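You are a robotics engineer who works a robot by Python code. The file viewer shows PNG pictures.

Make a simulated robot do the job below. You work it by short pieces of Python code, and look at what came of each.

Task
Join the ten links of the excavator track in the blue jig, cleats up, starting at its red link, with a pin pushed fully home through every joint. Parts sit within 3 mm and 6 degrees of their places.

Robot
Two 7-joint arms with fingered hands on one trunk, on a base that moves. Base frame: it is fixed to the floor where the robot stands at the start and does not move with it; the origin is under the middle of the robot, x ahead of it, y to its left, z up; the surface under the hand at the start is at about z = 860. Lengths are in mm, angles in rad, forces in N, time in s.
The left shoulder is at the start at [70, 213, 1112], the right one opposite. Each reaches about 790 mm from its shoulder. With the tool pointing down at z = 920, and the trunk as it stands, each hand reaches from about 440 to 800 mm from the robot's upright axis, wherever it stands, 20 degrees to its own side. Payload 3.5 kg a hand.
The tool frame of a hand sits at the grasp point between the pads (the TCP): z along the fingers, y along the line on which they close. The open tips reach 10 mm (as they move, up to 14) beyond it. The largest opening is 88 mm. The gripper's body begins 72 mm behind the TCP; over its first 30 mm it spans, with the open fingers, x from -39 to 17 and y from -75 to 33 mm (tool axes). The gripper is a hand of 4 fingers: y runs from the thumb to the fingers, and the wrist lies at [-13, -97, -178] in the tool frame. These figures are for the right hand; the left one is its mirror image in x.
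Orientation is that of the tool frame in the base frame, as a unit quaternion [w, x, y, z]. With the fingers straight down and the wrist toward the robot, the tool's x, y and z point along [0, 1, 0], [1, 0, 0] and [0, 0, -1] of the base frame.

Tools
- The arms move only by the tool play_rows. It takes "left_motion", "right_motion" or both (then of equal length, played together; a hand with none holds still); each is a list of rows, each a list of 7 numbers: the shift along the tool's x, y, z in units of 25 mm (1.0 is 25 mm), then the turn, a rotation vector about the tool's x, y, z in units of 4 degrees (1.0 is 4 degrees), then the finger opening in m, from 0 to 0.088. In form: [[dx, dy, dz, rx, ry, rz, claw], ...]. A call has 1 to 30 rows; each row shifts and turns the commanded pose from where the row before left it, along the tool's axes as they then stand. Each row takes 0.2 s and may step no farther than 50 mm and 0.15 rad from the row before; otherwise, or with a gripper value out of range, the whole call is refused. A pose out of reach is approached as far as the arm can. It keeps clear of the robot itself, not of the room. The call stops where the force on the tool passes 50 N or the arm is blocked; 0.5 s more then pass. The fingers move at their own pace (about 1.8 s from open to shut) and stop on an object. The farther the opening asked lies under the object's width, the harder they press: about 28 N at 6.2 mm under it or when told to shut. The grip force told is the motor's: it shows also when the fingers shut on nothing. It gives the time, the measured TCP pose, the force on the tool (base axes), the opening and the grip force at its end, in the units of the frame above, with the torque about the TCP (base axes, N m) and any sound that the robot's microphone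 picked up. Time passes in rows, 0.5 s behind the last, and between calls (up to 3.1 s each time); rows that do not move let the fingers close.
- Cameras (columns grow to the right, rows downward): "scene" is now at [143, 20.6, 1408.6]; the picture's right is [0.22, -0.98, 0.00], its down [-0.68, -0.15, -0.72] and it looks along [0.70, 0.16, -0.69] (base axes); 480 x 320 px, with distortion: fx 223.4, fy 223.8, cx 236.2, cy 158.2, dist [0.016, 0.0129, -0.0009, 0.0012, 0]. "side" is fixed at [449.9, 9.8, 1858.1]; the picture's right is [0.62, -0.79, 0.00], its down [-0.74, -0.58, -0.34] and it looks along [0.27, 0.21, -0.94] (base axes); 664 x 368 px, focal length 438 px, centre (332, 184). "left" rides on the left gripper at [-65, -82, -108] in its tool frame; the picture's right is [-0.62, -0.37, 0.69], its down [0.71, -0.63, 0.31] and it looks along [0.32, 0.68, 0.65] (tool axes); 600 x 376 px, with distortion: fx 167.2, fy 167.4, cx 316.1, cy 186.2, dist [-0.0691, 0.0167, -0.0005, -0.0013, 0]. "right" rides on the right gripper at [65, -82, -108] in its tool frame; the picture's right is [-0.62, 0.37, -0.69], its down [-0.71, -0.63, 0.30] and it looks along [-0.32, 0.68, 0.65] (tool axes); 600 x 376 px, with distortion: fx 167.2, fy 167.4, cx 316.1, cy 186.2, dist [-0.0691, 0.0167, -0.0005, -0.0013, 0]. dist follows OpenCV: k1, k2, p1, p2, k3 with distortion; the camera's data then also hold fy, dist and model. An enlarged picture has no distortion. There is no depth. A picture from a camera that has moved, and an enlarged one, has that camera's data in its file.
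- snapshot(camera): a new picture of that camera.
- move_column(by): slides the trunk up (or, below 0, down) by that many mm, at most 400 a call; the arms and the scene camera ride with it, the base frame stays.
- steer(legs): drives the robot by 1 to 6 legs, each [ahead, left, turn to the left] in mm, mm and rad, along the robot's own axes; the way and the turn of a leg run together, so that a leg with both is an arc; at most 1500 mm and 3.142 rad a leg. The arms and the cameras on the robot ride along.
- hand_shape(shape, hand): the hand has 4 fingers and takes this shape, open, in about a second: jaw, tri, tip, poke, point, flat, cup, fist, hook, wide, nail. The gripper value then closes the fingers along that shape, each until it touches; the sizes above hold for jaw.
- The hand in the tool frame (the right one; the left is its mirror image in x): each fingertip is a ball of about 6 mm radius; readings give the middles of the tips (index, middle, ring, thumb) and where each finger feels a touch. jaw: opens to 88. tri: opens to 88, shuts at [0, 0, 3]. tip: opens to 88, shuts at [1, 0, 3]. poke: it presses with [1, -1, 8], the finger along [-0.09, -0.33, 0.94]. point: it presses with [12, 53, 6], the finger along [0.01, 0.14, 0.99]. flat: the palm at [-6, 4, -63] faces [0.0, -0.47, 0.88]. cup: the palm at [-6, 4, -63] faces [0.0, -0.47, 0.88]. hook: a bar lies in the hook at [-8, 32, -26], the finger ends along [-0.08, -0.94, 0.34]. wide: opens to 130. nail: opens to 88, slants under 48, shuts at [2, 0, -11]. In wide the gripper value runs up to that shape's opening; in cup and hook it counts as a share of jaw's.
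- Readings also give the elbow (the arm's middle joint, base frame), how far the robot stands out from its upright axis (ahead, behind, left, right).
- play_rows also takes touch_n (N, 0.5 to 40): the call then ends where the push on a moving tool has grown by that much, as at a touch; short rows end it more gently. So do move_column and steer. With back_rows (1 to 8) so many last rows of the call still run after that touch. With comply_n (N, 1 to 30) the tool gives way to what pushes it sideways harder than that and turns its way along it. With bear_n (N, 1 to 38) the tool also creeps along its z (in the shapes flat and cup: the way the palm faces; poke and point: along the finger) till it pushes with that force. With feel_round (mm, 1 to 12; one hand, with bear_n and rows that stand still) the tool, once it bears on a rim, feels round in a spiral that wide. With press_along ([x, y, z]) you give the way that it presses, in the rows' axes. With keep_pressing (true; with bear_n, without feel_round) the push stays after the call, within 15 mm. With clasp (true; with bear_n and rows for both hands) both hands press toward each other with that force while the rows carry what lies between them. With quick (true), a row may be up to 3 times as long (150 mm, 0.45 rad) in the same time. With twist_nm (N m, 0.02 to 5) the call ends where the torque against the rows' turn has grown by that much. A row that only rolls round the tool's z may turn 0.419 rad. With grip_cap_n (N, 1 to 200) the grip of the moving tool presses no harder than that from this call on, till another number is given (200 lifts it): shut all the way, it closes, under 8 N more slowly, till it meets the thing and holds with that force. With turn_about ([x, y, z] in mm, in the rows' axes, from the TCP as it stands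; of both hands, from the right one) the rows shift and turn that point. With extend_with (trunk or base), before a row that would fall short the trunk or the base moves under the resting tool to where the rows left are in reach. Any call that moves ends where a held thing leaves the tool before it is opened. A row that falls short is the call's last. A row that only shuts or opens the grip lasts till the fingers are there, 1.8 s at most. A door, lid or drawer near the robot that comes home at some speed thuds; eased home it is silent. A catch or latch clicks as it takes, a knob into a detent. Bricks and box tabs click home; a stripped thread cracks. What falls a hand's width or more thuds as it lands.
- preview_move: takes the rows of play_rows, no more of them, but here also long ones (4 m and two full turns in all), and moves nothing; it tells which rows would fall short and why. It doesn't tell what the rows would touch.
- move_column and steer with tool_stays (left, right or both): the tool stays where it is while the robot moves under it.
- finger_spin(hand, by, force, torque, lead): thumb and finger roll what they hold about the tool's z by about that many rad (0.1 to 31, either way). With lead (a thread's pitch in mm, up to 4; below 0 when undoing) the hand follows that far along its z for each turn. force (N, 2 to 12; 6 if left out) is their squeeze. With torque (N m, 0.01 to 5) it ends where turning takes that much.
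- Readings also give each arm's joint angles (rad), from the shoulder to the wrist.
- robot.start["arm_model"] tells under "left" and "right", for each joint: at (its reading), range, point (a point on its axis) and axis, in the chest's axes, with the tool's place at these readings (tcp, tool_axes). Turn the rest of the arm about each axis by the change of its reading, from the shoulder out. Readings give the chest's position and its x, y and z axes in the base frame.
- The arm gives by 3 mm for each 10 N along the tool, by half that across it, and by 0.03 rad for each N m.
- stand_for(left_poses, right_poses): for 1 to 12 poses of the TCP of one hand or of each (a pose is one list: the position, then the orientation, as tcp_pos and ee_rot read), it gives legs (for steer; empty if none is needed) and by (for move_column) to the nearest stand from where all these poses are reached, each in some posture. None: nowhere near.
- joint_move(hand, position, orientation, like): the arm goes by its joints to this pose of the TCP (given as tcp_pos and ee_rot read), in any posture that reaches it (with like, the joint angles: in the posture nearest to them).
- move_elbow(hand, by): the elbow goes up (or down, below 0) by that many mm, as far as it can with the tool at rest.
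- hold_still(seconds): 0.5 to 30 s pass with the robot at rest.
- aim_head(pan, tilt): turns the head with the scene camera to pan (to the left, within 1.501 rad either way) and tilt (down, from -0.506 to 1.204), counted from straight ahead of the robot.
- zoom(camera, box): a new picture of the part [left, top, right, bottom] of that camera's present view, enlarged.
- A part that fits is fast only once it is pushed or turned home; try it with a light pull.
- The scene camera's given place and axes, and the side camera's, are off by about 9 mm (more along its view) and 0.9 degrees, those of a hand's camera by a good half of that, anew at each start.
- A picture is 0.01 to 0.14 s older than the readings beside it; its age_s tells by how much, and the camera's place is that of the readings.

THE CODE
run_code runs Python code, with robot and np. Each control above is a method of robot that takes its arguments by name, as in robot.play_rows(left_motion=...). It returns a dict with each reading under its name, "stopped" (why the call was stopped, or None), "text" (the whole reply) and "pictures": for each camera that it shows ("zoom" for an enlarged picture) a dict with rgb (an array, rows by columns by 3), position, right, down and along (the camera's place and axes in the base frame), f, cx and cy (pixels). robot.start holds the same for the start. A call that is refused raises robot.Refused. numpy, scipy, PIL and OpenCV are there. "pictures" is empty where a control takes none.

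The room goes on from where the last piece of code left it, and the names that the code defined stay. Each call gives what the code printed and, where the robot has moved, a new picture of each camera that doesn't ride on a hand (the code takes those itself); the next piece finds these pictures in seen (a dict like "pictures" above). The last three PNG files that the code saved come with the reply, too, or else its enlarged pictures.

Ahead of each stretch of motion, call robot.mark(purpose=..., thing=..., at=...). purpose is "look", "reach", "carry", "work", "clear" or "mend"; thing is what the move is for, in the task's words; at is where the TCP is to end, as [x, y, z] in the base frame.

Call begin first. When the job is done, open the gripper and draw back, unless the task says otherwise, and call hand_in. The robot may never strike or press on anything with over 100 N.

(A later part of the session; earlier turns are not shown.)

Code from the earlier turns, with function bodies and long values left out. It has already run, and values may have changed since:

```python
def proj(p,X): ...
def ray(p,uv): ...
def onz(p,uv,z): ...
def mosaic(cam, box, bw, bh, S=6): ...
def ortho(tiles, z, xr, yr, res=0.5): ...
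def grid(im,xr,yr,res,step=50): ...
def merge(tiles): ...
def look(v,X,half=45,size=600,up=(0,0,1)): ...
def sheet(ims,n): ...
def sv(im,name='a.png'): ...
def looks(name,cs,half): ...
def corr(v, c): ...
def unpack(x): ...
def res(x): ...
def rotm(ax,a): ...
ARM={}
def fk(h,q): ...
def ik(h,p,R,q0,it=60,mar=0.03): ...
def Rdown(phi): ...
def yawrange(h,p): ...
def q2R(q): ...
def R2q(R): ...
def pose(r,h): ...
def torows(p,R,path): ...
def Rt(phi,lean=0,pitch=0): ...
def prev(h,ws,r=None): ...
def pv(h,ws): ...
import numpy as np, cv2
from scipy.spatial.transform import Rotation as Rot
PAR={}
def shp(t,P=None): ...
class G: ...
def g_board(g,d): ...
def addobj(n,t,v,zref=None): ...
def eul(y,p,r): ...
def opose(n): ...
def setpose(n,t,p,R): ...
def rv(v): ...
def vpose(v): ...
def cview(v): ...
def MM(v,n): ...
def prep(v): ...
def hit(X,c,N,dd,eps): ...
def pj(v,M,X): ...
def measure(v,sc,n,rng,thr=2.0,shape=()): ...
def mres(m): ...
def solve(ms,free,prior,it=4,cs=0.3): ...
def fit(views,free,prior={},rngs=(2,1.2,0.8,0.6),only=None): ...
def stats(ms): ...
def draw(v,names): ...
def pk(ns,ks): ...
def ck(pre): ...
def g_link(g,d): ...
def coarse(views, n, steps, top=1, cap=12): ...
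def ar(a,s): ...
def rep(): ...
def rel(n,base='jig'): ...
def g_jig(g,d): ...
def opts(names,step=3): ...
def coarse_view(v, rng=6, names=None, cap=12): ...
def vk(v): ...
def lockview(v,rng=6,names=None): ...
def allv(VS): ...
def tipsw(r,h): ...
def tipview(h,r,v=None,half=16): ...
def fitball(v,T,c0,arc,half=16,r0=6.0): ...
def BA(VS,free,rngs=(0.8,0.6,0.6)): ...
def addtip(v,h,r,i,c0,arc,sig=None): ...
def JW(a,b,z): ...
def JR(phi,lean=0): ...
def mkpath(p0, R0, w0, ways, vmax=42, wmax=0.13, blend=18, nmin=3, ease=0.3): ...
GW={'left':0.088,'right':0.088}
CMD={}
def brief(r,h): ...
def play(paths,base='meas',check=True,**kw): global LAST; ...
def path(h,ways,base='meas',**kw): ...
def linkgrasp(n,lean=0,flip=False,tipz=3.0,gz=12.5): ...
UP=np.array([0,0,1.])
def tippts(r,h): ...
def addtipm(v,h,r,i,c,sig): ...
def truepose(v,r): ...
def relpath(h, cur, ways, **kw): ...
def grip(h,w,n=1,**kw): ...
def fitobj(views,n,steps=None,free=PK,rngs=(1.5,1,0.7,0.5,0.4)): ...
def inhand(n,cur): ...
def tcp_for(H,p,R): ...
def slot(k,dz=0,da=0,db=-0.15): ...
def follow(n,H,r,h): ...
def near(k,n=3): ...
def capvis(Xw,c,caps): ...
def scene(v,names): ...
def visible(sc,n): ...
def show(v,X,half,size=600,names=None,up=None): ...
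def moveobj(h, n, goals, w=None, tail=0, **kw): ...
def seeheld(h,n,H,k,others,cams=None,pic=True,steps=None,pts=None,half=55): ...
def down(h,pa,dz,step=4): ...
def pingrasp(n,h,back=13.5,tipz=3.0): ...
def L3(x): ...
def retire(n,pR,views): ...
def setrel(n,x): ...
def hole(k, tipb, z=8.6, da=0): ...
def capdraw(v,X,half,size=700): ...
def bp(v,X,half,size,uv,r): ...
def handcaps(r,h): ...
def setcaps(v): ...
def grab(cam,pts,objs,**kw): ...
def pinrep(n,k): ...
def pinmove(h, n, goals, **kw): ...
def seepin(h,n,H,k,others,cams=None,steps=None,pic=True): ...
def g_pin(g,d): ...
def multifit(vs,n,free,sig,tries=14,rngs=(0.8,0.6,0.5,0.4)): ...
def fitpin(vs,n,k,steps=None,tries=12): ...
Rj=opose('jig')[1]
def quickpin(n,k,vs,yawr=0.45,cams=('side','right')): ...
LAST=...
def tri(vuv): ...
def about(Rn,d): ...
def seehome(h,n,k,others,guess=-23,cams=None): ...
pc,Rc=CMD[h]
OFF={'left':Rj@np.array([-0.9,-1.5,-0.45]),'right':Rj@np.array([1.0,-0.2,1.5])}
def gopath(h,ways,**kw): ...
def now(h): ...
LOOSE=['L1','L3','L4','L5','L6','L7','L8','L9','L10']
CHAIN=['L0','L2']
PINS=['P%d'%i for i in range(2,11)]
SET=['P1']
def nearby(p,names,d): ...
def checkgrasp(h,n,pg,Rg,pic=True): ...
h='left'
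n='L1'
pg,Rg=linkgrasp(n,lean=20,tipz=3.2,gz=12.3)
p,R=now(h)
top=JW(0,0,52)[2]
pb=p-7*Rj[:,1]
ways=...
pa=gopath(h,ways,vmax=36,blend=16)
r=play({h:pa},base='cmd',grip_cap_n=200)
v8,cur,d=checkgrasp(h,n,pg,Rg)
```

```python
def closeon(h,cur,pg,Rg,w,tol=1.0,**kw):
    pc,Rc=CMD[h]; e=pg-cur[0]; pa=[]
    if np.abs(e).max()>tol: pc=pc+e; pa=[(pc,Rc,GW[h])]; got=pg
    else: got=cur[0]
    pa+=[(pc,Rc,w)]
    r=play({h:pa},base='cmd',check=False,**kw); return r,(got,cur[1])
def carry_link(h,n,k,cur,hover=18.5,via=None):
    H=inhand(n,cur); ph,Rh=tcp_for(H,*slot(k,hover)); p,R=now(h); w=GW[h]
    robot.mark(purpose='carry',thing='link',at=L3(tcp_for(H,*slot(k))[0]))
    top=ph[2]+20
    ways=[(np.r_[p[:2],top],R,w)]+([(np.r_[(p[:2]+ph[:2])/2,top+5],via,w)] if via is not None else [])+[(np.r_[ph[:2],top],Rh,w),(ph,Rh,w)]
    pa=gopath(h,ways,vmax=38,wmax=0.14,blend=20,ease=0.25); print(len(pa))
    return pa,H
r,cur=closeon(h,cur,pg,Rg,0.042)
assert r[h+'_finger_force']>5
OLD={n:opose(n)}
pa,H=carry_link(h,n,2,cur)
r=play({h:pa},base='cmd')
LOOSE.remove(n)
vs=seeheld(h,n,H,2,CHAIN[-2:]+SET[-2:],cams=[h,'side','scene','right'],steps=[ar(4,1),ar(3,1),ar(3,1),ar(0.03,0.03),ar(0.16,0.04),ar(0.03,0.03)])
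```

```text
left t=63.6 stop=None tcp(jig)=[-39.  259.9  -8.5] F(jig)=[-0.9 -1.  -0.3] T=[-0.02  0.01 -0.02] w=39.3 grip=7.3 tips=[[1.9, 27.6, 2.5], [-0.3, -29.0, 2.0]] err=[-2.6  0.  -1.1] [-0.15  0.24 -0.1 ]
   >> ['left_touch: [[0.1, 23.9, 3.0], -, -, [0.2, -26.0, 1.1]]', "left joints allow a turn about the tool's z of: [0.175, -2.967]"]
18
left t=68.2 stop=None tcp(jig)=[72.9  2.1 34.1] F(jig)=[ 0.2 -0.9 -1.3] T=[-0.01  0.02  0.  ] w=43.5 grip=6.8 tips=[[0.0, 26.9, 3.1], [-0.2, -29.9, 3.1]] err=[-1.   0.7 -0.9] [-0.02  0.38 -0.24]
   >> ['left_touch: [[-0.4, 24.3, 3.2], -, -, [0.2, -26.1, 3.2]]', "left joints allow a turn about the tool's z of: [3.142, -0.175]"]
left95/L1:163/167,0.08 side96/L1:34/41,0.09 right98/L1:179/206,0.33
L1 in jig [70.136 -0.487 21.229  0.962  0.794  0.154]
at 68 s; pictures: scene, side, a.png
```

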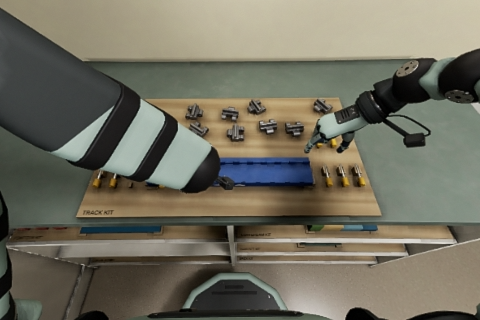

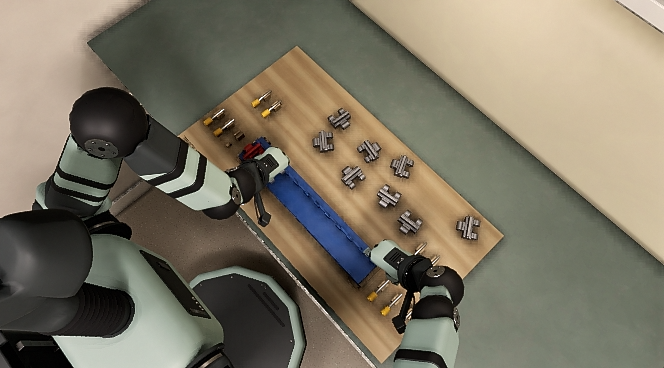

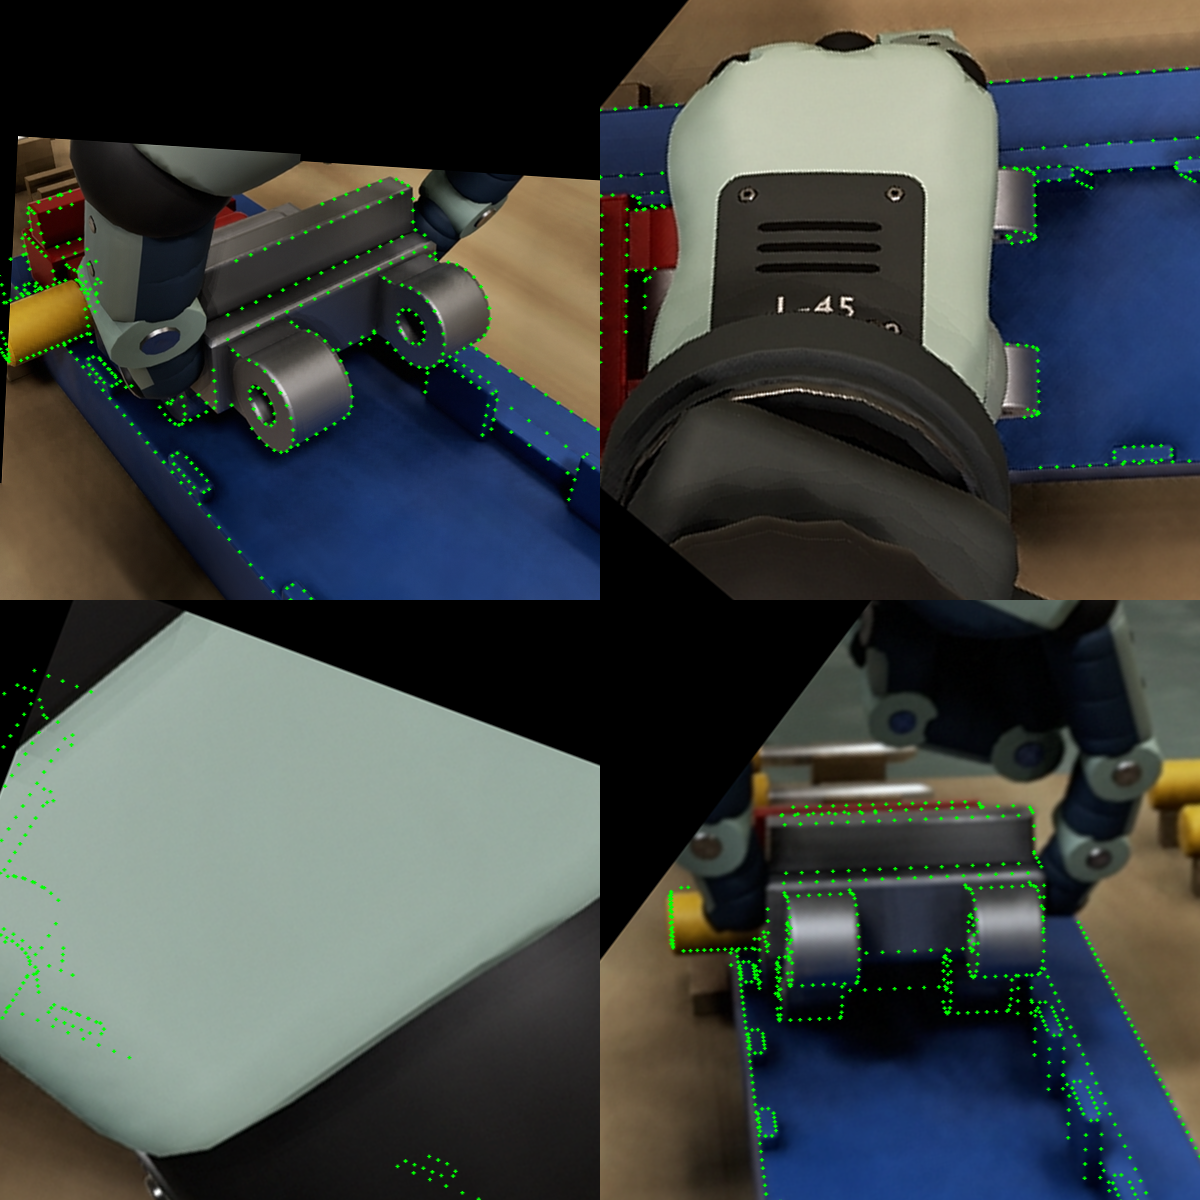

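```python
ms=fitobj([vs[0],vs[3]],'L2',free=['x','y','yaw'],rngs=(0.8,0.6,0.5)); print(stats(ms),rel('L2'))
def target(k,dz=0):
    x=rel(CHAIN[-1]); ya=np.radians(x[3]); b=x[1]+18*np.sin(ya); a=x[0]+36
    b=(max(b-0.77,-1.15)+min(b+0.77,0.5))/2
    return JW(np.clip(a,36*k-0.4,36*k+0.4),b,0.55+dz),opose('jig')[1]
def tgterr(n,k):
    p,R=opose(n); g=target(k); e=Rj.T@(p-g[0]); an=np.degrees(Rj.T@Rot.from_matrix(R@g[1].T).as_rotvec()); print('off target',e,'turn (a,b,z)',an); return e,an
tgterr(n,2)
pa,H=moveobj(h,n,[target(2,17.3)],vmax=3,nmin=2,ease=0)
r=play({h:pa},base='cmd',check=False)
vs=seeheld(h,n,H,2,CHAIN[-2:]+SET[-2:],cams=[h,'side','right']); tgterr(n,2)
```

```text
left95/L2:27/37,0.13 right98/L2:75/91,0.31 [35.578 -0.676  0.493  1.032  0.043 -0.103]
off target [-1.464 -0.135 20.679] turn (a,b,z) [0.147 0.795 0.961]
left t=69.0 stop=None tcp(jig)=[73.5  1.3 33.4] F(jig)=[ 0.8  0.4 -1.6] T=[ 0.   -0.03  0.01] w=43.6 grip=7.5 tips=[[0.0, 26.9, 3.1], [0.5, -29.5, 3.9]] err=[-1.9 -0.1  1.8] [ 0.03  0.2  -0.25]
   >> ['left_touch: [[-0.4, 24.5, 3.5], -, -, [0.4, -26.2, 2.6]]', "left joints allow a turn about the tool's z of: [3.142, -0.175]"]
left99/L1:172/179,0.09 side100/L1:52/62,0.13 right101/L1:176/208,0.28
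L1 in jig [71.749 -0.483 18.414 -1.524  0.854 -0.807]
off target [ 0.149 -0.131 17.864] turn (a,b,z) [-0.796  0.864 -1.517]
at 69 s; pictures: scene, side, a.png
```

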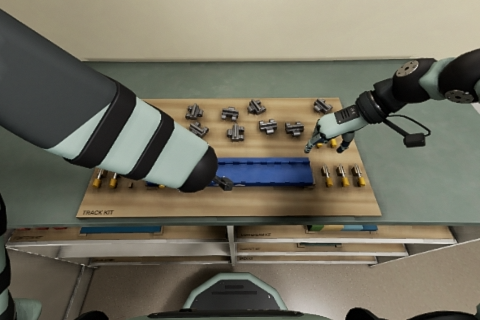

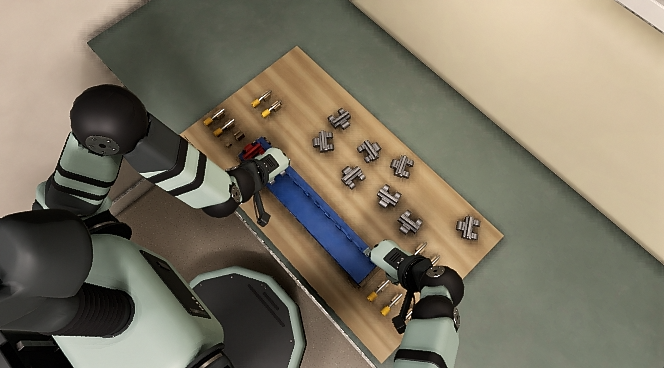

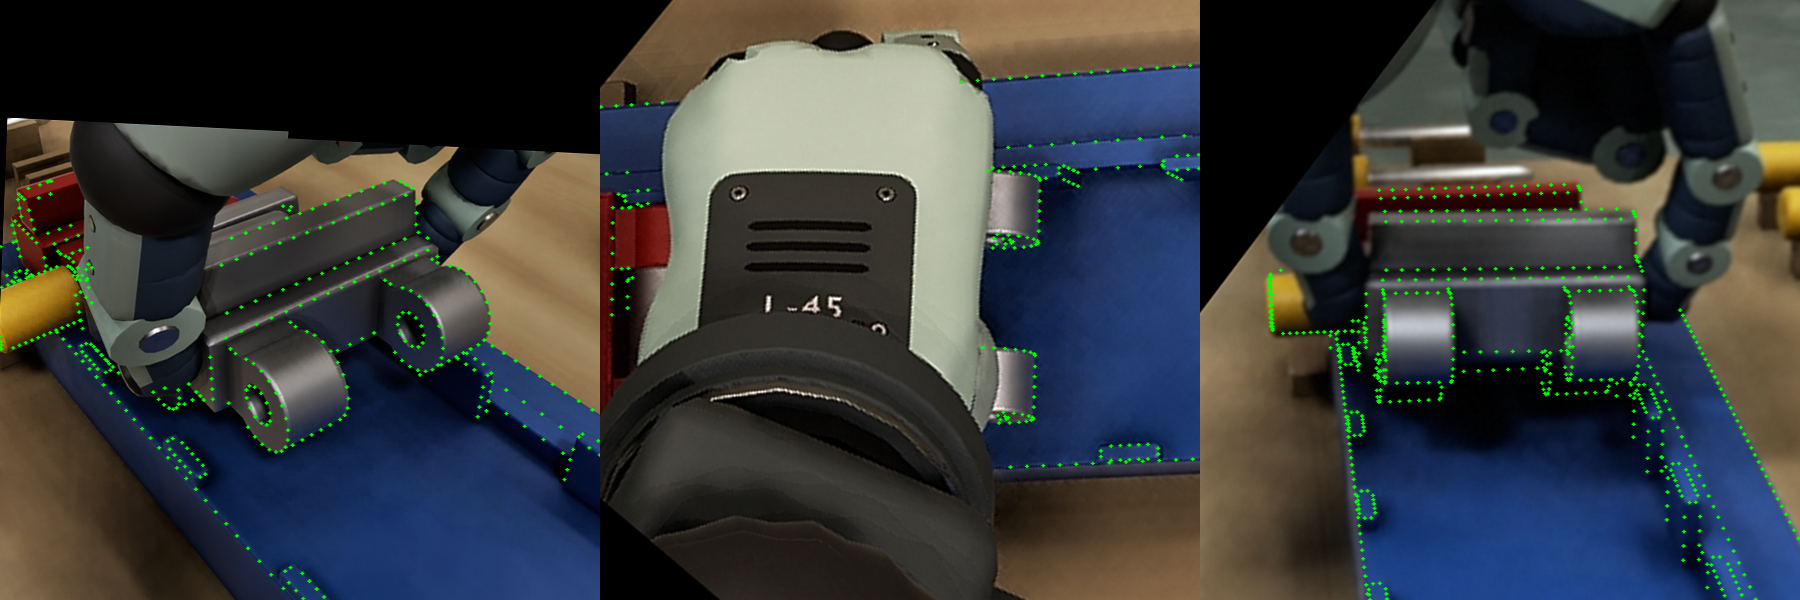

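```python
def lower(h,n,k,gain=0.7):
    p,R=opose(n); g=target(k); e=Rj.T@(p-g[0]); rvv=Rot.from_matrix(g[1]@R.T).as_rotvec()
    gp=p+Rj@(-e*[gain,gain,0])-0.8*UP
    pa,H=moveobj(h,n,[(gp,rv(rvv*gain)@R)],vmax=3,nmin=1,ease=0)
    r=play({h:down(h,pa,e[2]-0.8+1.6,4.5)},base='cmd',check=False,touch_n=4); return r,H
r,H=lower(h,n,2)
vs=seeheld(h,n,H,2,CHAIN[-2:]+SET[-2:],cams=[h,'side','right']); tgterr(n,2)
```

```text
left t=70.9 stop=stopped in row 6 (left hand): the force on the tool changed by as much as was asked; the commanded pose now lies on the row's line, as far along as the tool got tcp(jig)=[73.   1.8 15.5] F(jig)=[0.6 0.8 1.1] T=[ 0.01 -0.01 -0.05] w=44.0 grip=7.9 tips=[[0.3, 28.7, 3.3], [0.1, -29.7, 2.6]] err=[-2.   0.3  3.3] [-0.13  0.17 -0.22]
   >> ['left_touch: [[-0.3, 26.4, 5.0], -, -, [0.5, -25.9, 3.0]]', "left joints allow a turn about the tool's z of: [3.142, -0.175]", "stopped in row 6 (left hand): the force on the tool changed by as much as was asked; the commanded pose now lies on the row's line, as far along as the tool got"]
left102/L1:176/181,0.10 side103/L1:52/65,0.17 right104/L1:164/204,0.35
L1 in jig [71.333  0.267  1.514  0.25   1.892 -0.577]
off target [-0.267  0.62   0.964] turn (a,b,z) [-0.581  1.891  0.259]
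at 71 s; pictures: scene, side, a.png
```

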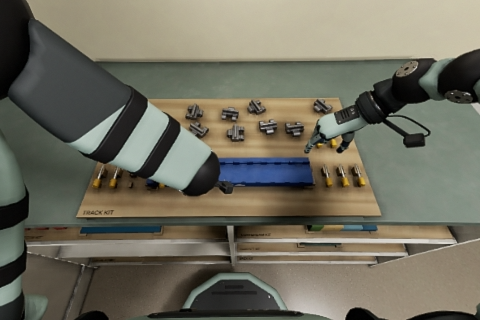

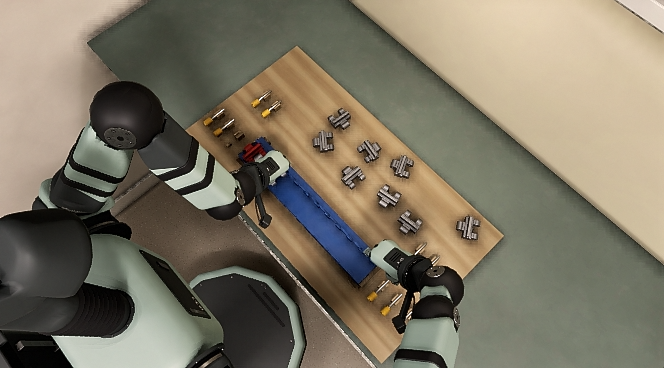

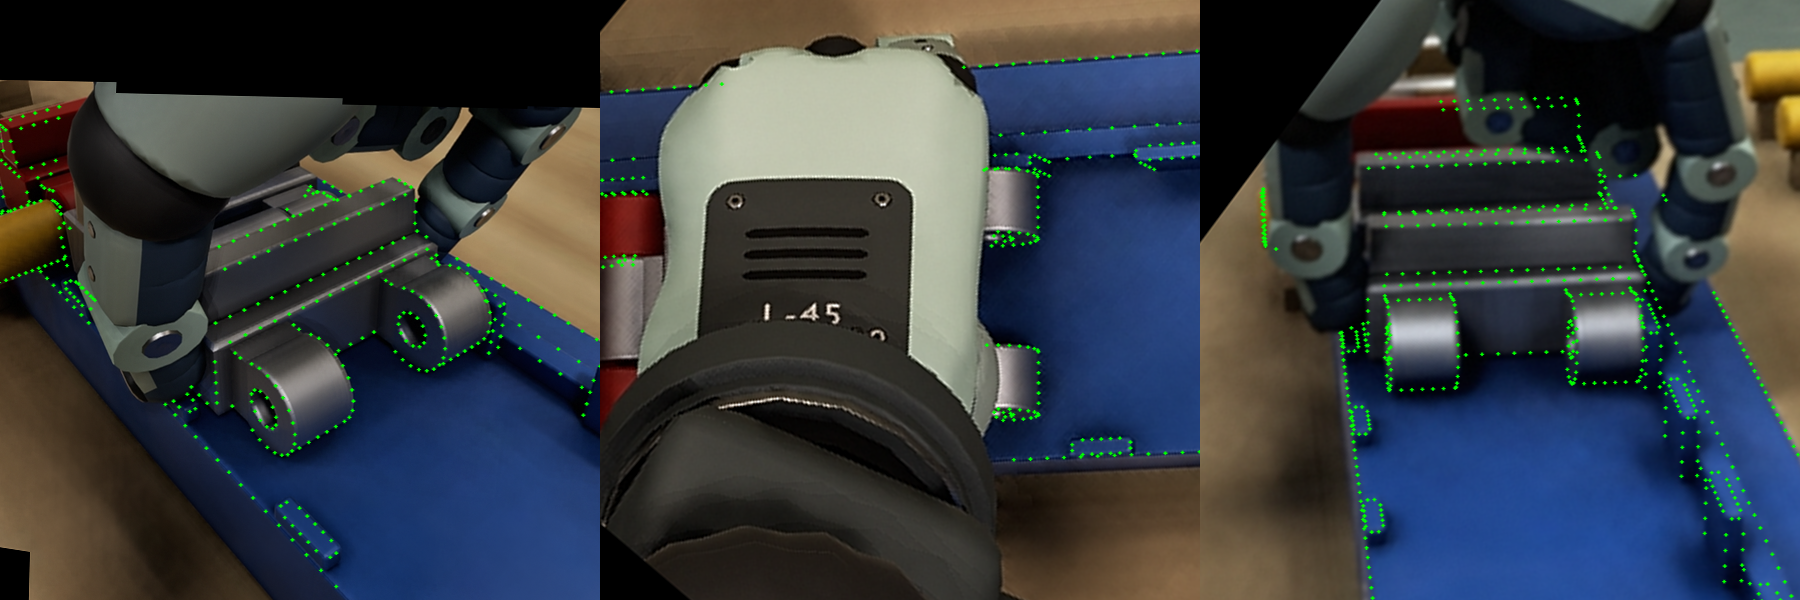

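```python
import re
_play=play
def play(paths,base='cmd',check=True,**kw):
    old={h:CMD[h] for h in paths}
    r=_play(paths,base=base,check=check,**kw)
    if r['stopped']:
        m=re.search(r'row (\d+)',r['stopped'])
        for h,pa in paths.items():
            i=min(int(m.group(1)),len(pa))-1 if m else len(pa)-1
            a=pa[i-1][0] if i>0 else old[h][0]; b=pa[i][0]; d=b-a; L=np.linalg.norm(d)
            if L>1e-6: d/=L; b=a+d*(d@(pose(r,h)[0]-OFF[h]-a))
            CMD[h]=(b,pa[i][1]); GW[h]=pa[i][2]
    return r
pc,Rc=CMD[h]; CMD[h]=(np.r_[pc[:2],pose(LAST,h)[0][2]-OFF[h][2]],Rc)
def pingrasp(n,h,back=13.0,tipz=2.2,lean=12):
    p,R=opose(n); Rg=JR(-90,lean) if h=='left' else JR(90,-lean); return p-back*R[:,1]-Rg@[0,-0.5,tipz],Rg
def release_link(h,n):
    robot.mark(purpose='clear',thing='link',at=L3(now(h)[0]))
    r=grip(h,0.056); CHAIN.append(n); return r
def reach_pin(h,n,via=None):
    p,R=now(h); pg,Rg=pingrasp(n,h); top=JW(0,0,54)[2]
    robot.mark(purpose='reach',thing='pin',at=L3(pg))
    ways=[(p+26*UP,R,GW[h]),(np.r_[p[:2],top],R,GW[h])]+([(np.r_[(p[:2]+pg[:2])/2,top+5],via,0.024)] if via is not None else [])+[(np.r_[pg[:2],top-8],Rg,0.024),(pg+8*UP,Rg,0.024),(pg,Rg,0.024)]
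    pa=gopath(h,ways,vmax=38,wmax=0.145,blend=14,ease=0.22); print(len(pa))
    r=play({h:pa}); return pg,Rg
def seechain(cams,pic='b.png',names=None):
    k=len(CHAIN)-1; ob=CHAIN+SET+['jig']; names=names or CHAIN[-2:]
    vs=[grab(c,np.vstack([opts(CHAIN[-3:]+SET[-2:]),near(k,4)]),ob,pad=5) for c in cams]
    for v in vs: lockview(v,3,names=['jig','L0'])
    for n in names:
        if n=='L0': continue
        ms=fitobj(vs,n,[ar(1,0.5),ar(1,0.5),ar(1,0.5),ar(0.02,0.02),ar(0.04,0.02),ar(0.02,0.02)],rngs=(0.8,0.6,0.5)); print(n,rel(n)-[36*CHAIN.index(n),0,0,0,0,0],stats(ms))
    for n in SET[-2:]:
        coarse(vs,n,[ar(1,0.5),ar(3,0.5),[0],[0],[0],[0]],cap=4); ms=fitobj(vs,n,free=['x','y'],rngs=(0.8,0.6,0.5)); print(n,rel(n)[:3]-[36*SET.index(n)+18,0,0],stats(ms))
    if pic: sv(sheet([show(v,JW(36*k-18,-5,10),60,600) for v in vs],len(vs)),pic)
    return vs
release_link(h,n)
n='P2'; pg,Rg=reach_pin(h,n)
v,cur,d=checkgrasp(h,n,pg,Rg)
vs=seechain(['side','scene'])
```

```text
left t=72.4 stop=None tcp(jig)=[72.9  1.7 15.3] F(jig)=[-0.1 -0.7 -0.4] T=[-0.04 -0.03  0.01] w=59.3 grip=0.0 tips=[[-0.3, 34.1, 3.5], [-0.1, -35.0, 2.6]] err=[-2.1  0.3 -0.6] [-0.3   0.31 -0.19]
   >> ["left joints allow a turn about the tool's z of: [3.142, -0.175]"]
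17
left t=76.9 stop=None tcp(jig)=[-109.5  -27.6   -2.1] F(jig)=[ 0.1  0.  -0.5] T=[-0.02 -0.01  0.02] w=23.4 grip=0.0 tips=[[-0.5, 18.0, 2.7], [-0.2, -18.8, 2.8]] err=[-0.7 -0.8  0.3] [-0.14 -0.1   0.34]
   >> ["left joints allow a turn about the tool's z of: [1.571, -1.222]"]
left105/P2:47/47,0.08 left105/P3:107/107,0.05
tcp-goal (part axes) [-2.027  0.965  0.785] turn [ 0.027 -0.123  0.511] view [ 0.969  1.19  -1.318 -3.199 -2.538  0.119]
L2 [-0.328  0.55   0.289 -0.343 -0.169 -0.372] side106/L2:204/213,0.12 scene107/L2:202/202,0.12
L1 [-0.669  0.56   0.26   0.206 -0.205 -0.482] side106/L1:242/258,0.11 scene107/L1:240/245,0.14
P1 [  0.189 -22.72    8.4  ] side106/P1:58/61,0.12 scene107/P1:64/64,0.06
at 77 s; pictures: scene, side, a.png, b.png
```

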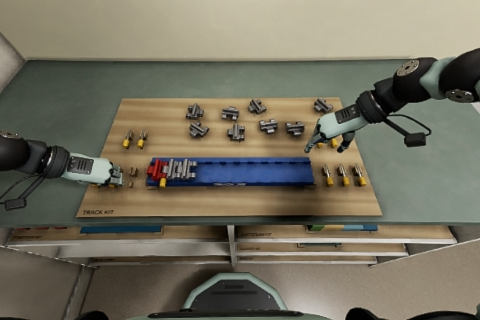

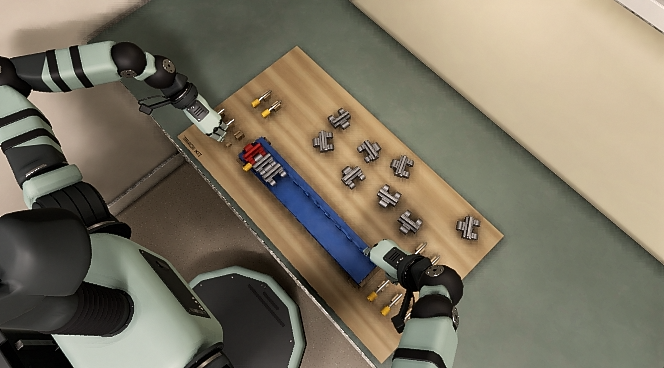

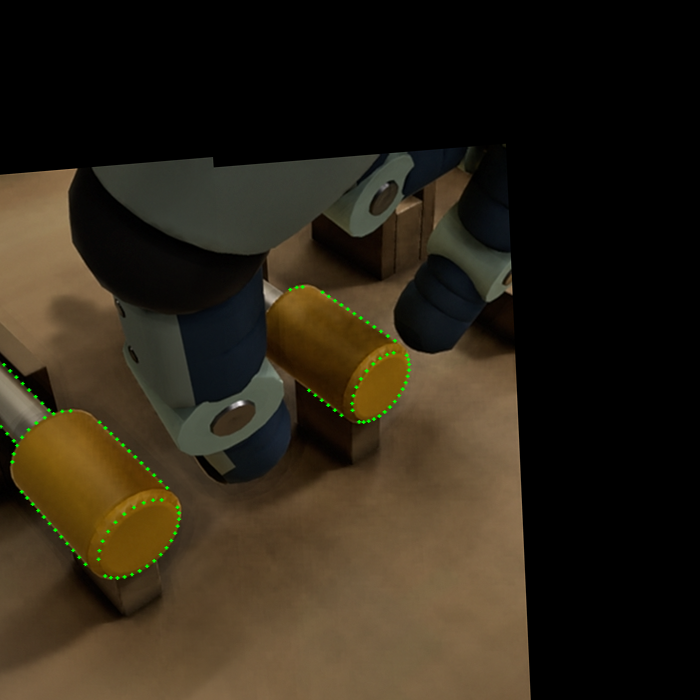

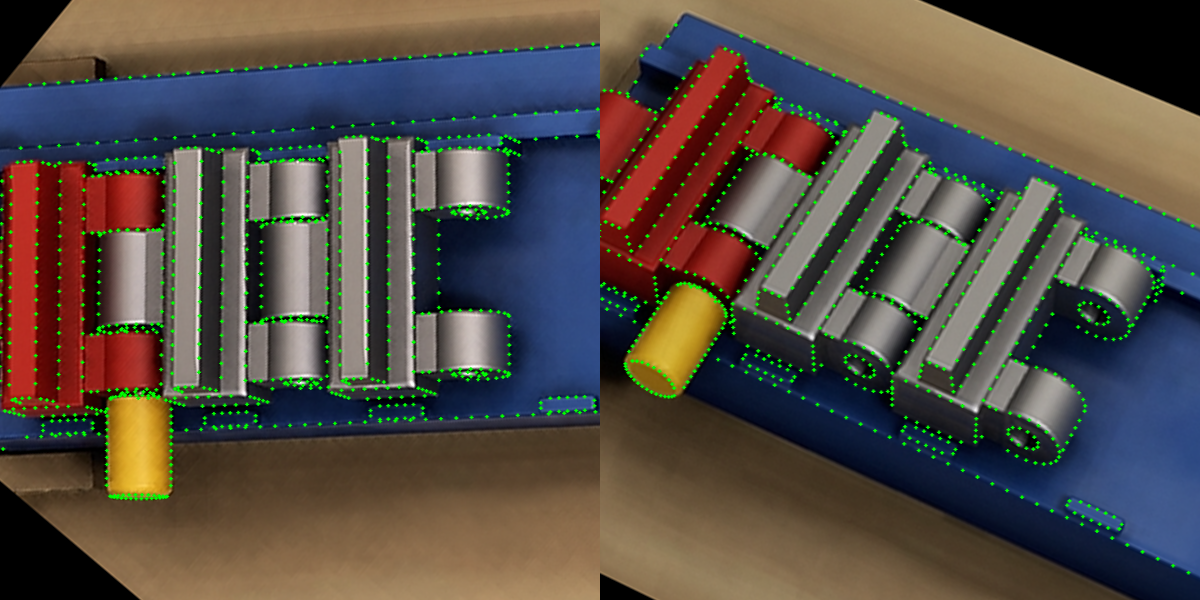

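```python
def hole(k,tipb,dz=0,da=0):
    p,R=opose(CHAIN[k-1]); c=p+R@[18,0,8]; x=opose('jig')[1].T@(c-opose('jig')[0])
    p2,R2=opose(CHAIN[k]); x2=opose('jig')[1].T@(p2+R2@[-18,0,8]-opose('jig')[0])
    return JW(0.7*x[0]+0.3*x2[0]+da,tipb-42.6,8.5+dz),opose('jig')[1]
def carry_pin(h,n,k,cur,tipb=-27):
    p,R=opose(n); R=rv(Rj[:,0]*np.radians(-1.0))@R; HP=(cur[1].T@(p+0.5*UP-cur[0]),cur[1].T@R)
    g0=tcp_for(HP,*hole(k,tipb)); p0,R0=now(h); w=GW[h]
    robot.mark(purpose='carry',thing='pin',at=L3(g0[0]))
    x0=Rj.T@(p0-g0[0]); ways=[(p0+26*UP,R0,w)]
    if x0[1]>100: ways=[(p0+34*UP,R0,w),(g0[0]+Rj@[x0[0],10,22],R0,w)]
    sg=np.sign(x0[0]); clear=-26 if (h=='left' and k>1) else -8
    ways+=[(g0[0]+Rj@[x0[0]*0.9 if x0[1]>100 else x0[0]-sg*10,clear,14],g0[1],w),(g0[0]+Rj@[sg*6,clear,2],g0[1],w),(g0[0]+Rj@[0,-8,0],g0[1],w),(g0[0],g0[1],w)]
    pa=gopath(h,ways,vmax=34,blend=12,ease=0.25); print(len(pa)); return pa,HP
def seepin(h,n,H,k,cams=None,wide=False,pic=True):
    follow(n,H,LAST,h); others=CHAIN[-3:]+SET[-2:]; ob=[n,'jig']+others; o='right' if h=='left' else 'left'; vs=[]
    for c in cams or [h,'side','scene',o]:
        pts=np.vstack([opts([n]+CHAIN[-2:]),near(k,1 if c==h else 3)])
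        v=grab(c,pts,ob,pad=7); cc,ms=lockview(v,3,names=['jig']+CHAIN[-3:]); vs.append(v)
    p,R=opose(n); c=p-13*R[:,1]; res_=[]
    for y in ([0,-.12,.12,-.24,.24] if wide else [0,-0.08,0.08]):
        R2=rv([0,0,y])@R; setpose(n,'pin',c+13*R2[:,1],R2)
        coarse(vs,n,[ar(3,0.75),ar(3,1),ar(3,0.75),ar(0.075,0.025),[0],ar(0.05,0.025)],cap=4)
        ms,out=multifit(vs,n,('x','y','z','yaw','roll'),(0.5,0.5,0.5,0.012,0.012),4); res_.append((max(out),opose(n),stats(ms)))
    b=max(res_,key=lambda x:x[0]); setpose(n,'pin',*b[1]); print([x[0] for x in res_],b[2]); pinrep(n,k); print('hole da',Rj.T@(hole(k,0)[0]-JW(36*k-18,-42.6,0)))
    if pic: sv(sheet([show(v,opose(n)[0]+12*opose(n)[1][:,1],45,600) for v in vs],2),'a.png')
    return vs
r,cur=closeon(h,cur,pg,Rg,0.003,tol=0.8,grip_cap_n=5)
assert r[h+'_finger_force']>2.5
OLD[n]=opose(n); PINS.remove(n)
pa,HP=carry_pin(h,n,2,cur)
for p_,R_,w_ in pa: print(np.round(Rj.T@(p_+OFF[h]+R_@(HP[0]+42.6*HP[1][:,1])-opose('jig')[0]),1),end='')
```

```text
left t=78.4 stop=None tcp(jig)=[-109.7  -28.9   -3.5] F(jig)=[ 0.5 -0.  -0.9] T=[-0.03  0.    0.05] w=8.4 grip=5.0 tips=[[0.1, 10.2, 2.9], [-0.5, -11.0, 2.3]] err=[-2.9 -1.2 -0.3] [-0.14 -0.1   0.34]
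   >> ['left_touch: [[-1.0, 6.6, 1.8], -, -, [0.2, -6.2, 1.5]]', "left joints allow a turn about the tool's z of: [1.571, -1.222]"]
11
[-107.5   26.8    0.2][-107.3   25.1   16.9][-104.1   -2.    20.9][-100.2  -35.6   22. ][-81.8 -53.   21.2][-48.  -53.   18.4][-14.2 -53.   15.6][ 19.6 -53.   12.8][ 47.4 -49.4  10.2][ 53.1 -33.1   8.7][ 53.5 -27.    8.5]
at 78 s; pictures: scene, side
```

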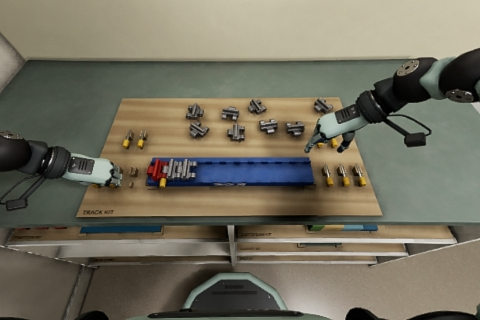

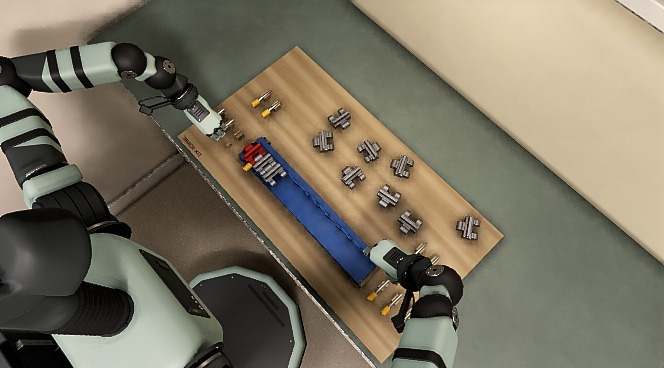

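```python
OFF[h]=OFF[h]+Rj@np.array([-1.8,0.9,0.9])
def closeon(h,cur,pg,Rg,w,tol=1.0,**kw):
    pc,Rc=CMD[h]; e=pg-cur[0]; pa=[]; OFF[h]=OFF[h]+0.7*(cur[0]-pc-OFF[h])
    if np.abs(e).max()>tol: pc=pc+e; pa=[(pc,Rc,GW[h])]; got=pg
    else: got=cur[0]
    pa+=[(pc,Rc,w)]
    r=play({h:pa},check=False,**kw); return r,(got,cur[1])
pa,HP=carry_pin(h,n,2,cur)
r=play({h:pa})
vs=seepin(h,n,HP,2)
```

```text
12
left hand would fall short: row 7, 8, 9 (row 7: joint 4 at its end (1 is at the shoulder); short by 7.0 mm and 0.0 rad; another posture of the arm reaches the last pose; with extend_with the robot looks for a place from which the rows are in reach)
left fingertips at the last pose, as now bent (base frame): [[580.0, 379.0, 895.0], [581.0, 392.0, 943.0], [592.0, 393.0, 952.0], [584.0, 400.0, 897.0]]
Traceback (most recent call last):
  File "code68", line 10, in <module>
    r=play({h:pa})
  File "code66", line 6, in play
    r=_play(paths,base=base,check=check,**kw)
  File "code26", line 52, in play
    if not t.startswith('every row'): print(t); raise RuntimeError('reach')
                                                ^^^^^^^^^^^^^^^^^^^^^^^^^^^
RuntimeError: reach
at 78 s; pictures: scene, side
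```

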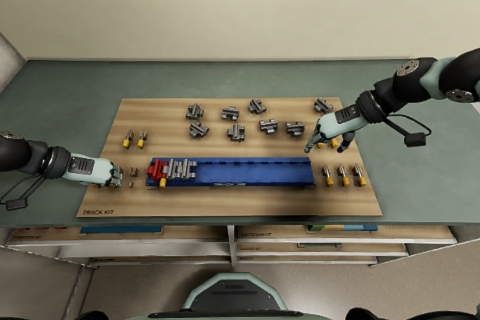

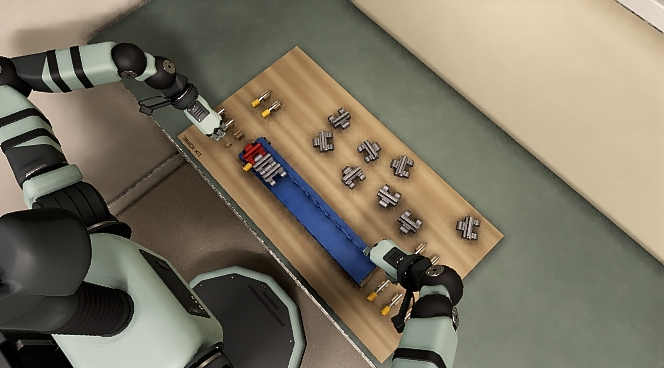

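```python
def carry_pin(h,n,k,cur,tipb=-27):
    p,R=opose(n); R=rv(Rj[:,0]*np.radians(-1.0))@R; HP=(cur[1].T@(p+0.5*UP-cur[0]),cur[1].T@R)
    g0=tcp_for(HP,*hole(k,tipb)); p0,R0=now(h); w=GW[h]
    robot.mark(purpose='carry',thing='pin',at=L3(g0[0]))
    x0=Rj.T@(p0-g0[0]); sg=np.sign(x0[0]); hi=20 if h=='left' else 8
    if x0[1]>100: ways=[(p0+38*UP,R0,w),(g0[0]+Rj@[x0[0],-7,hi+4],g0[1],w)] if h=='left' else [(p0+36*UP,R0,w),(g0[0]+Rj@[x0[0]*0.85,-7,20],g0[1],w)]
    else: ways=[(p0+26*UP,R0,w),(g0[0]+Rj@[x0[0]-sg*15,-7,max(hi,14)],g0[1],w)]
    ways+=[(g0[0]+Rj@[sg*4,-7,hi],g0[1],w),(g0[0]+Rj@[0,-5,2],g0[1],w),(g0[0],g0[1],w)]
    pa=gopath(h,ways,vmax=34,blend=10,ease=0.28); print(len(pa),'tip path:',' '.join(str(np.round(Rj.T@(p_+OFF[h]+R_@(HP[0]+42.6*HP[1][:,1])-opose('jig')[0])).astype(int)) for p_,R_,w_ in pa)); return pa,HP
pa,HP=carry_pin(h,n,2,cur)
r=play({h:pa})
vs=seepin(h,n,HP,2)
```

```text
11 tip path: [-109   28    0] [-109   27   16] [-104    7   23] [-97 -25  27] [-72 -34  28] [-39 -34  28] [ -7 -34  28] [ 26 -34  28] [ 49 -34  25] [ 53 -30  12] [ 54 -27   8]
left hand would fall short: row 8, 9 (row 8: joint 4 at its end (1 is at the shoulder); short by 20.0 mm and 0.0 rad; another posture of the arm reaches the last pose; with extend_with the robot looks for a place from which the rows are in reach)
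left fingertips at the last pose, as now bent (base frame): [[580.0, 379.0, 896.0], [581.0, 392.0, 943.0], [592.0, 393.0, 952.0], [584.0, 400.0, 897.0]]
Traceback (most recent call last):
  File "code69", line 12, in <module>
    r=play({h:pa})
  File "code66", line 6, in play
    r=_play(paths,base=base,check=check,**kw)
  File "code26", line 52, in play
    if not t.startswith('every row'): print(t); raise RuntimeError('reach')
                                                ^^^^^^^^^^^^^^^^^^^^^^^^^^^
RuntimeError: reach
at 78 s; pictures: scene, side
```

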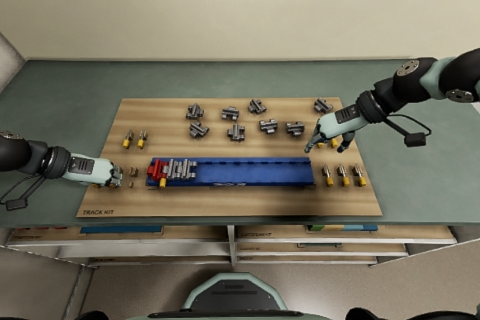

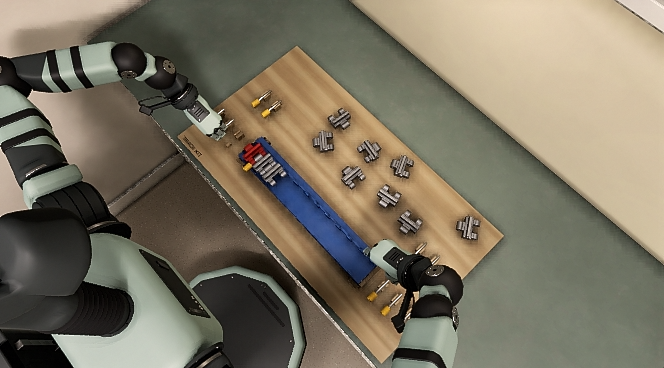

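```python
def swd(h,q):
    x,R,P,A=fk(h,q); return np.linalg.norm(P[5]-P[1])
q=np.array(LAST['left_joint angles'])
for j5 in (-0.8,-0.4,0,0.4):
    q2=q.copy(); q2[3]=2.513; q2[4]=j5; print(j5,swd('left',q2))
Cp=np.array(LAST['chest position']); Ca=np.array(LAST['chest axes'])
def wd(h,p,R,up):
    s=1 if h=='right' else -1
    return np.linalg.norm(Ca@(p+R@[-13*s,-97,-178]-Cp-up*UP)-ARM[h]['pt'][1])
for up in (0,60,100,130):
    print(up,[round(wd('left',JW(a,-89,30),JR(-90,13),up)) for a in (18,54,90,126)],[round(wd('right',JW(a,-89,18),JR(90,-13),up)) for a in (270,306,342)],
      [round(wd(hh,*linkgrasp(n_,lean=l,flip=f),up)) for hh,n_,l,f in (('left','L5',20,False),('left','L3',0,True),('left','L6',0,False),('right','L4',0,False),('right','L7',0,False),('right','L8',0,False),('right','L10',0,False))])
```

```text
-0.8 237.04381962967628
-0.4 237.04657790723925
0 237.04979694417148
0.4 237.05296851734616
0 [237, 231, 232, 237] [233, 231, 234] [547, 482, 443, 503, 516, 542, 533]
60 [248, 243, 243, 248] [247, 245, 248] [557, 491, 453, 512, 525, 550, 542]
100 [262, 258, 258, 263] [264, 262, 265] [566, 502, 464, 522, 534, 560, 552]
130 [277, 272, 273, 277] [279, 277, 280] [575, 511, 475, 532, 544, 568, 560]
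at 78 s; pictures: none, as the robot has not moved
```

```python
HPk=HP; g0=tcp_for(HP,*hole(2,-27)); before={hh:pose(LAST,hh) for hh in ('left','right')}
robot.mark(purpose='carry',thing='pin',at=L3(g0[0]))
r=robot.move_column(by=70,tool_stays='right'); LAST=r; print(r['stopped'],r['chest position'])
for hh in ('left','right'): print(hh,pose(r,hh)[0]-before[hh][0])
CMD['left']=(CMD['left'][0]+70*UP,CMD['left'][1]); print(brief(r,'left')); print(brief(r,'right'))
w=GW[h]
ways=[(g0[0]+Rj@[-90,-7,36],g0[1],w),(g0[0]+Rj@[-4,-7,22],g0[1],w),(g0[0]+Rj@[0,-5,2],g0[1],w),(g0[0],g0[1],w)]
pa=gopath(h,ways,vmax=34,blend=10,ease=0.28); print(len(pa),'tip path:',' '.join(str(np.round(Rj.T@(p_+OFF[h]+R_@(HP[0]+42.6*HP[1][:,1])-opose('jig')[0])).astype(int)) for p_,R_,w_ in pa))
r=play({h:pa})
vs=seepin(h,n,HP,2)
```

```text
None [234.6, 314.0, 1182.1]
left [ 1.2 -2.3 69.8]
right [-1.3 -0.5 -2.6]
left t=80.1 stop=None tcp(jig)=[-107.6  -27.4   66.3] F(jig)=[-0.3  0.   0. ] T=[ 0.03  0.02 -0.02] w=8.3 grip=4.8 tips=[[-0.8, 9.4, 2.8], [-1.3, -11.9, 2.7]] err=[-0.9  0.4 -0.5] [-0.13 -0.05 -0.12]
right t=80.1 stop=None tcp(jig)=[400.6  18.7  68.4] F(jig)=[ 0.4 -0.4 -0.3] T=[-0.03 -0.01 -0.03] w=63.1 grip=0.0 tips=[[0.4, 37.8, 3.8], [-0.2, -38.1, 2.3]] err=[ 0.6 -1.3 -1.6] [-0.13  0.22  0.17]
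9 tip path: [-105   24   64] [-90  11  60] [-67  -8  53] [-43 -28  46] [-13 -34  41] [ 19 -34  35] [ 48 -34  29] [ 53 -31  12] [ 54 -27   8]
left t=82.3 stop=None tcp(jig)=[ 56.3 -82.4   9.3] F(jig)=[ 0.2 -0.3 -0.5] T=[-0.02 -0.    0.01] w=8.3 grip=5.4 tips=[[-0.8, 9.4, 2.8], [-1.3, -11.9, 2.7]] err=[-0.4  0.1 -0.1] [-0.01 -0.01 -0.16]
   >> ['left_touch: [[-1.1, 5.5, 2.1], -, -, [-0.1, -6.3, 2.3]]', "left joints allow a turn about the tool's z of: [1.745, -0.175]"]
[np.float64(90.9), np.float64(89.0), np.float64(76.9)] left108/P2:39/40,0.11 side109/P2:37/40,0.09 scene110/P2:5/7,0.25 right111/P2:64/88,0.32
P2 tip da=0.80 b=-27.59 z=7.51 | rear da=1.99 b=-90.66 z=9.16 | face b=-70.17 yaw=1.1 up=-1.5
hole da [-0.455  0.     8.5  ]
at 82 s; pictures: scene, side, a.png
```

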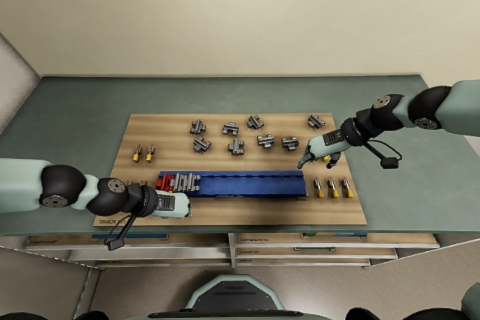

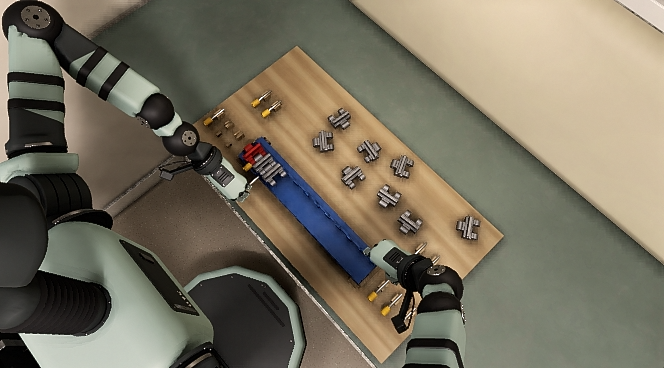

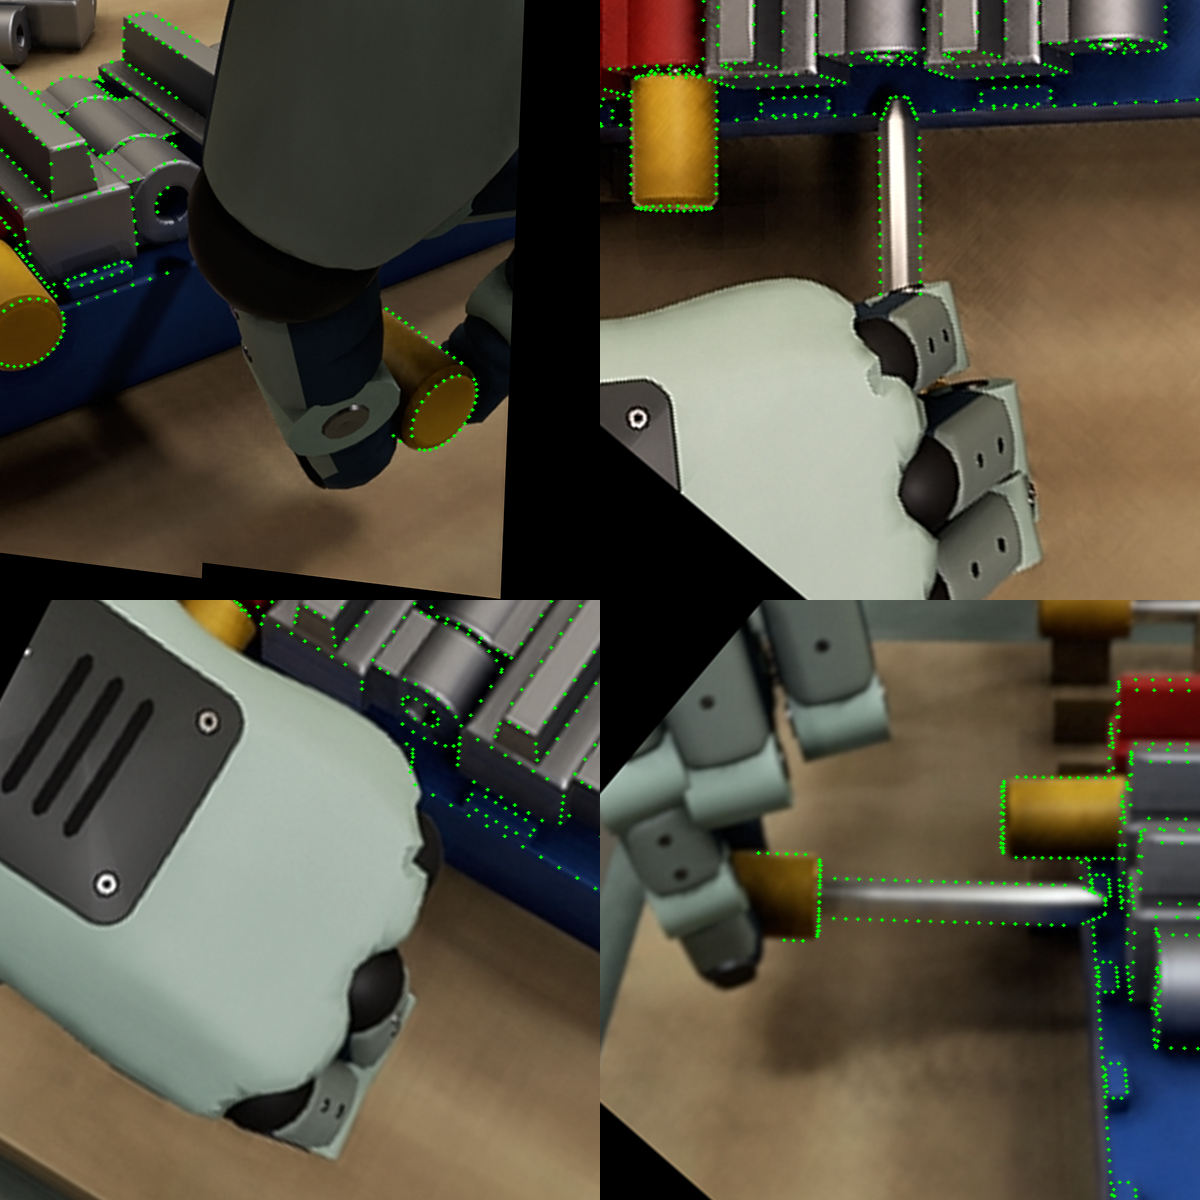

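```python
def homeb(k):
    x=rel(CHAIN[k-1]); return x[1]+18*np.sin(np.radians(x[3]))-22.0
def insert(h,n,k,over=4.0,touch=4):
    p,R=opose(n); tb=(Rj.T@(p+42.6*R[:,1]-opose('jig')[0]))[1]
    pa,HP=pinmove(h,n,[hole(k,tb+1.0)],vmax=50,wmax=1,nmin=1,ease=0); pc,Rc,w=pa[-1]; D=homeb(k)+42.6-(tb+1.0)
    ds=[2.0]+list(np.linspace(2,D-1.5,10)[1:])+list(D+np.linspace(0.3,over,3))
    pa+=[(pc+d*Rj[:,1],Rc,w) for d in ds]
    robot.mark(purpose='work',thing='pin',at=L3(pc+OFF[h]+D*Rj[:,1]))
    p0=pose(LAST,h)[0]; r=play({h:pa},touch_n=touch); print('travel %.1f of %.1f'%((pose(r,h)[0]-p0)@Rj[:,1],D+1.0)); return r
def seehome(h,n,k,guess=None,cams=None):
    o='right' if h=='left' else 'left'; others=CHAIN[-3:]+[x for x in SET[-2:] if x!=n]
    setpose(n,'pin',hole(k,(homeb(k) if guess is None else guess)+42.6)[0],Rj)
    vs=[grab(c,np.vstack([opts([n]+CHAIN[-3:]),near(k,1)]),[n,'jig']+others,pad=6) for c in cams or (h,'side',o)]
    for v in vs: lockview(v,3,names=['jig']+CHAIN[-3:])
    coarse(vs,n,[ar(1,0.5),ar(10,0.5),ar(1,0.5),[0],[0],[0]],cap=4)
    ms,out=multifit(vs,n,('x','y','z'),(0.4,0.4,0.4),4); print(stats(ms)); print(n,'face',rel(n)[:3]-[36*k-18,0,0],'home %.2f'%homeb(k))
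    sv(sheet([show(v,JW(36*k-18,-28,8),36,600) for v in vs],len(vs)),'a.png'); return vs
r=insert(h,n,2)
vs=seehome(h,n,2)
```

```text
left t=85.8 stop=stopped in row 14 (left hand): the force on the tool changed by as much as was asked; the commanded pose now lies on the row's line, as far along as the tool got tcp(jig)=[ 53.5 -34.    7.7] F(jig)=[-0.3 -1.1 -1.3] T=[-0.03 -0.02 -0.03] w=8.4 grip=4.1 tips=[[-1.0, 10.4, 2.4], [-2.4, -10.1, 2.0]] err=[-0.9 -4.1 -1.3] [-0.24  0.09  0.  ]
   >> ['left_touch: [[-1.2, 6.6, 2.4], -, -, [-0.3, -7.2, 3.4]]', "left joints allow a turn about the tool's z of: [1.745, -0.873]", "stopped in row 14 (left hand): the force on the tool changed by as much as was asked; the commanded pose now lies on the row's line, as far along as the tool got"]
travel 48.4 of 48.6
left112/P2:38/40,0.07 right114/P2:11/12,0.12
P2 face [ -0.688 -22.363   9.152] home -21.56
at 86 s; pictures: scene, side, a.png
```

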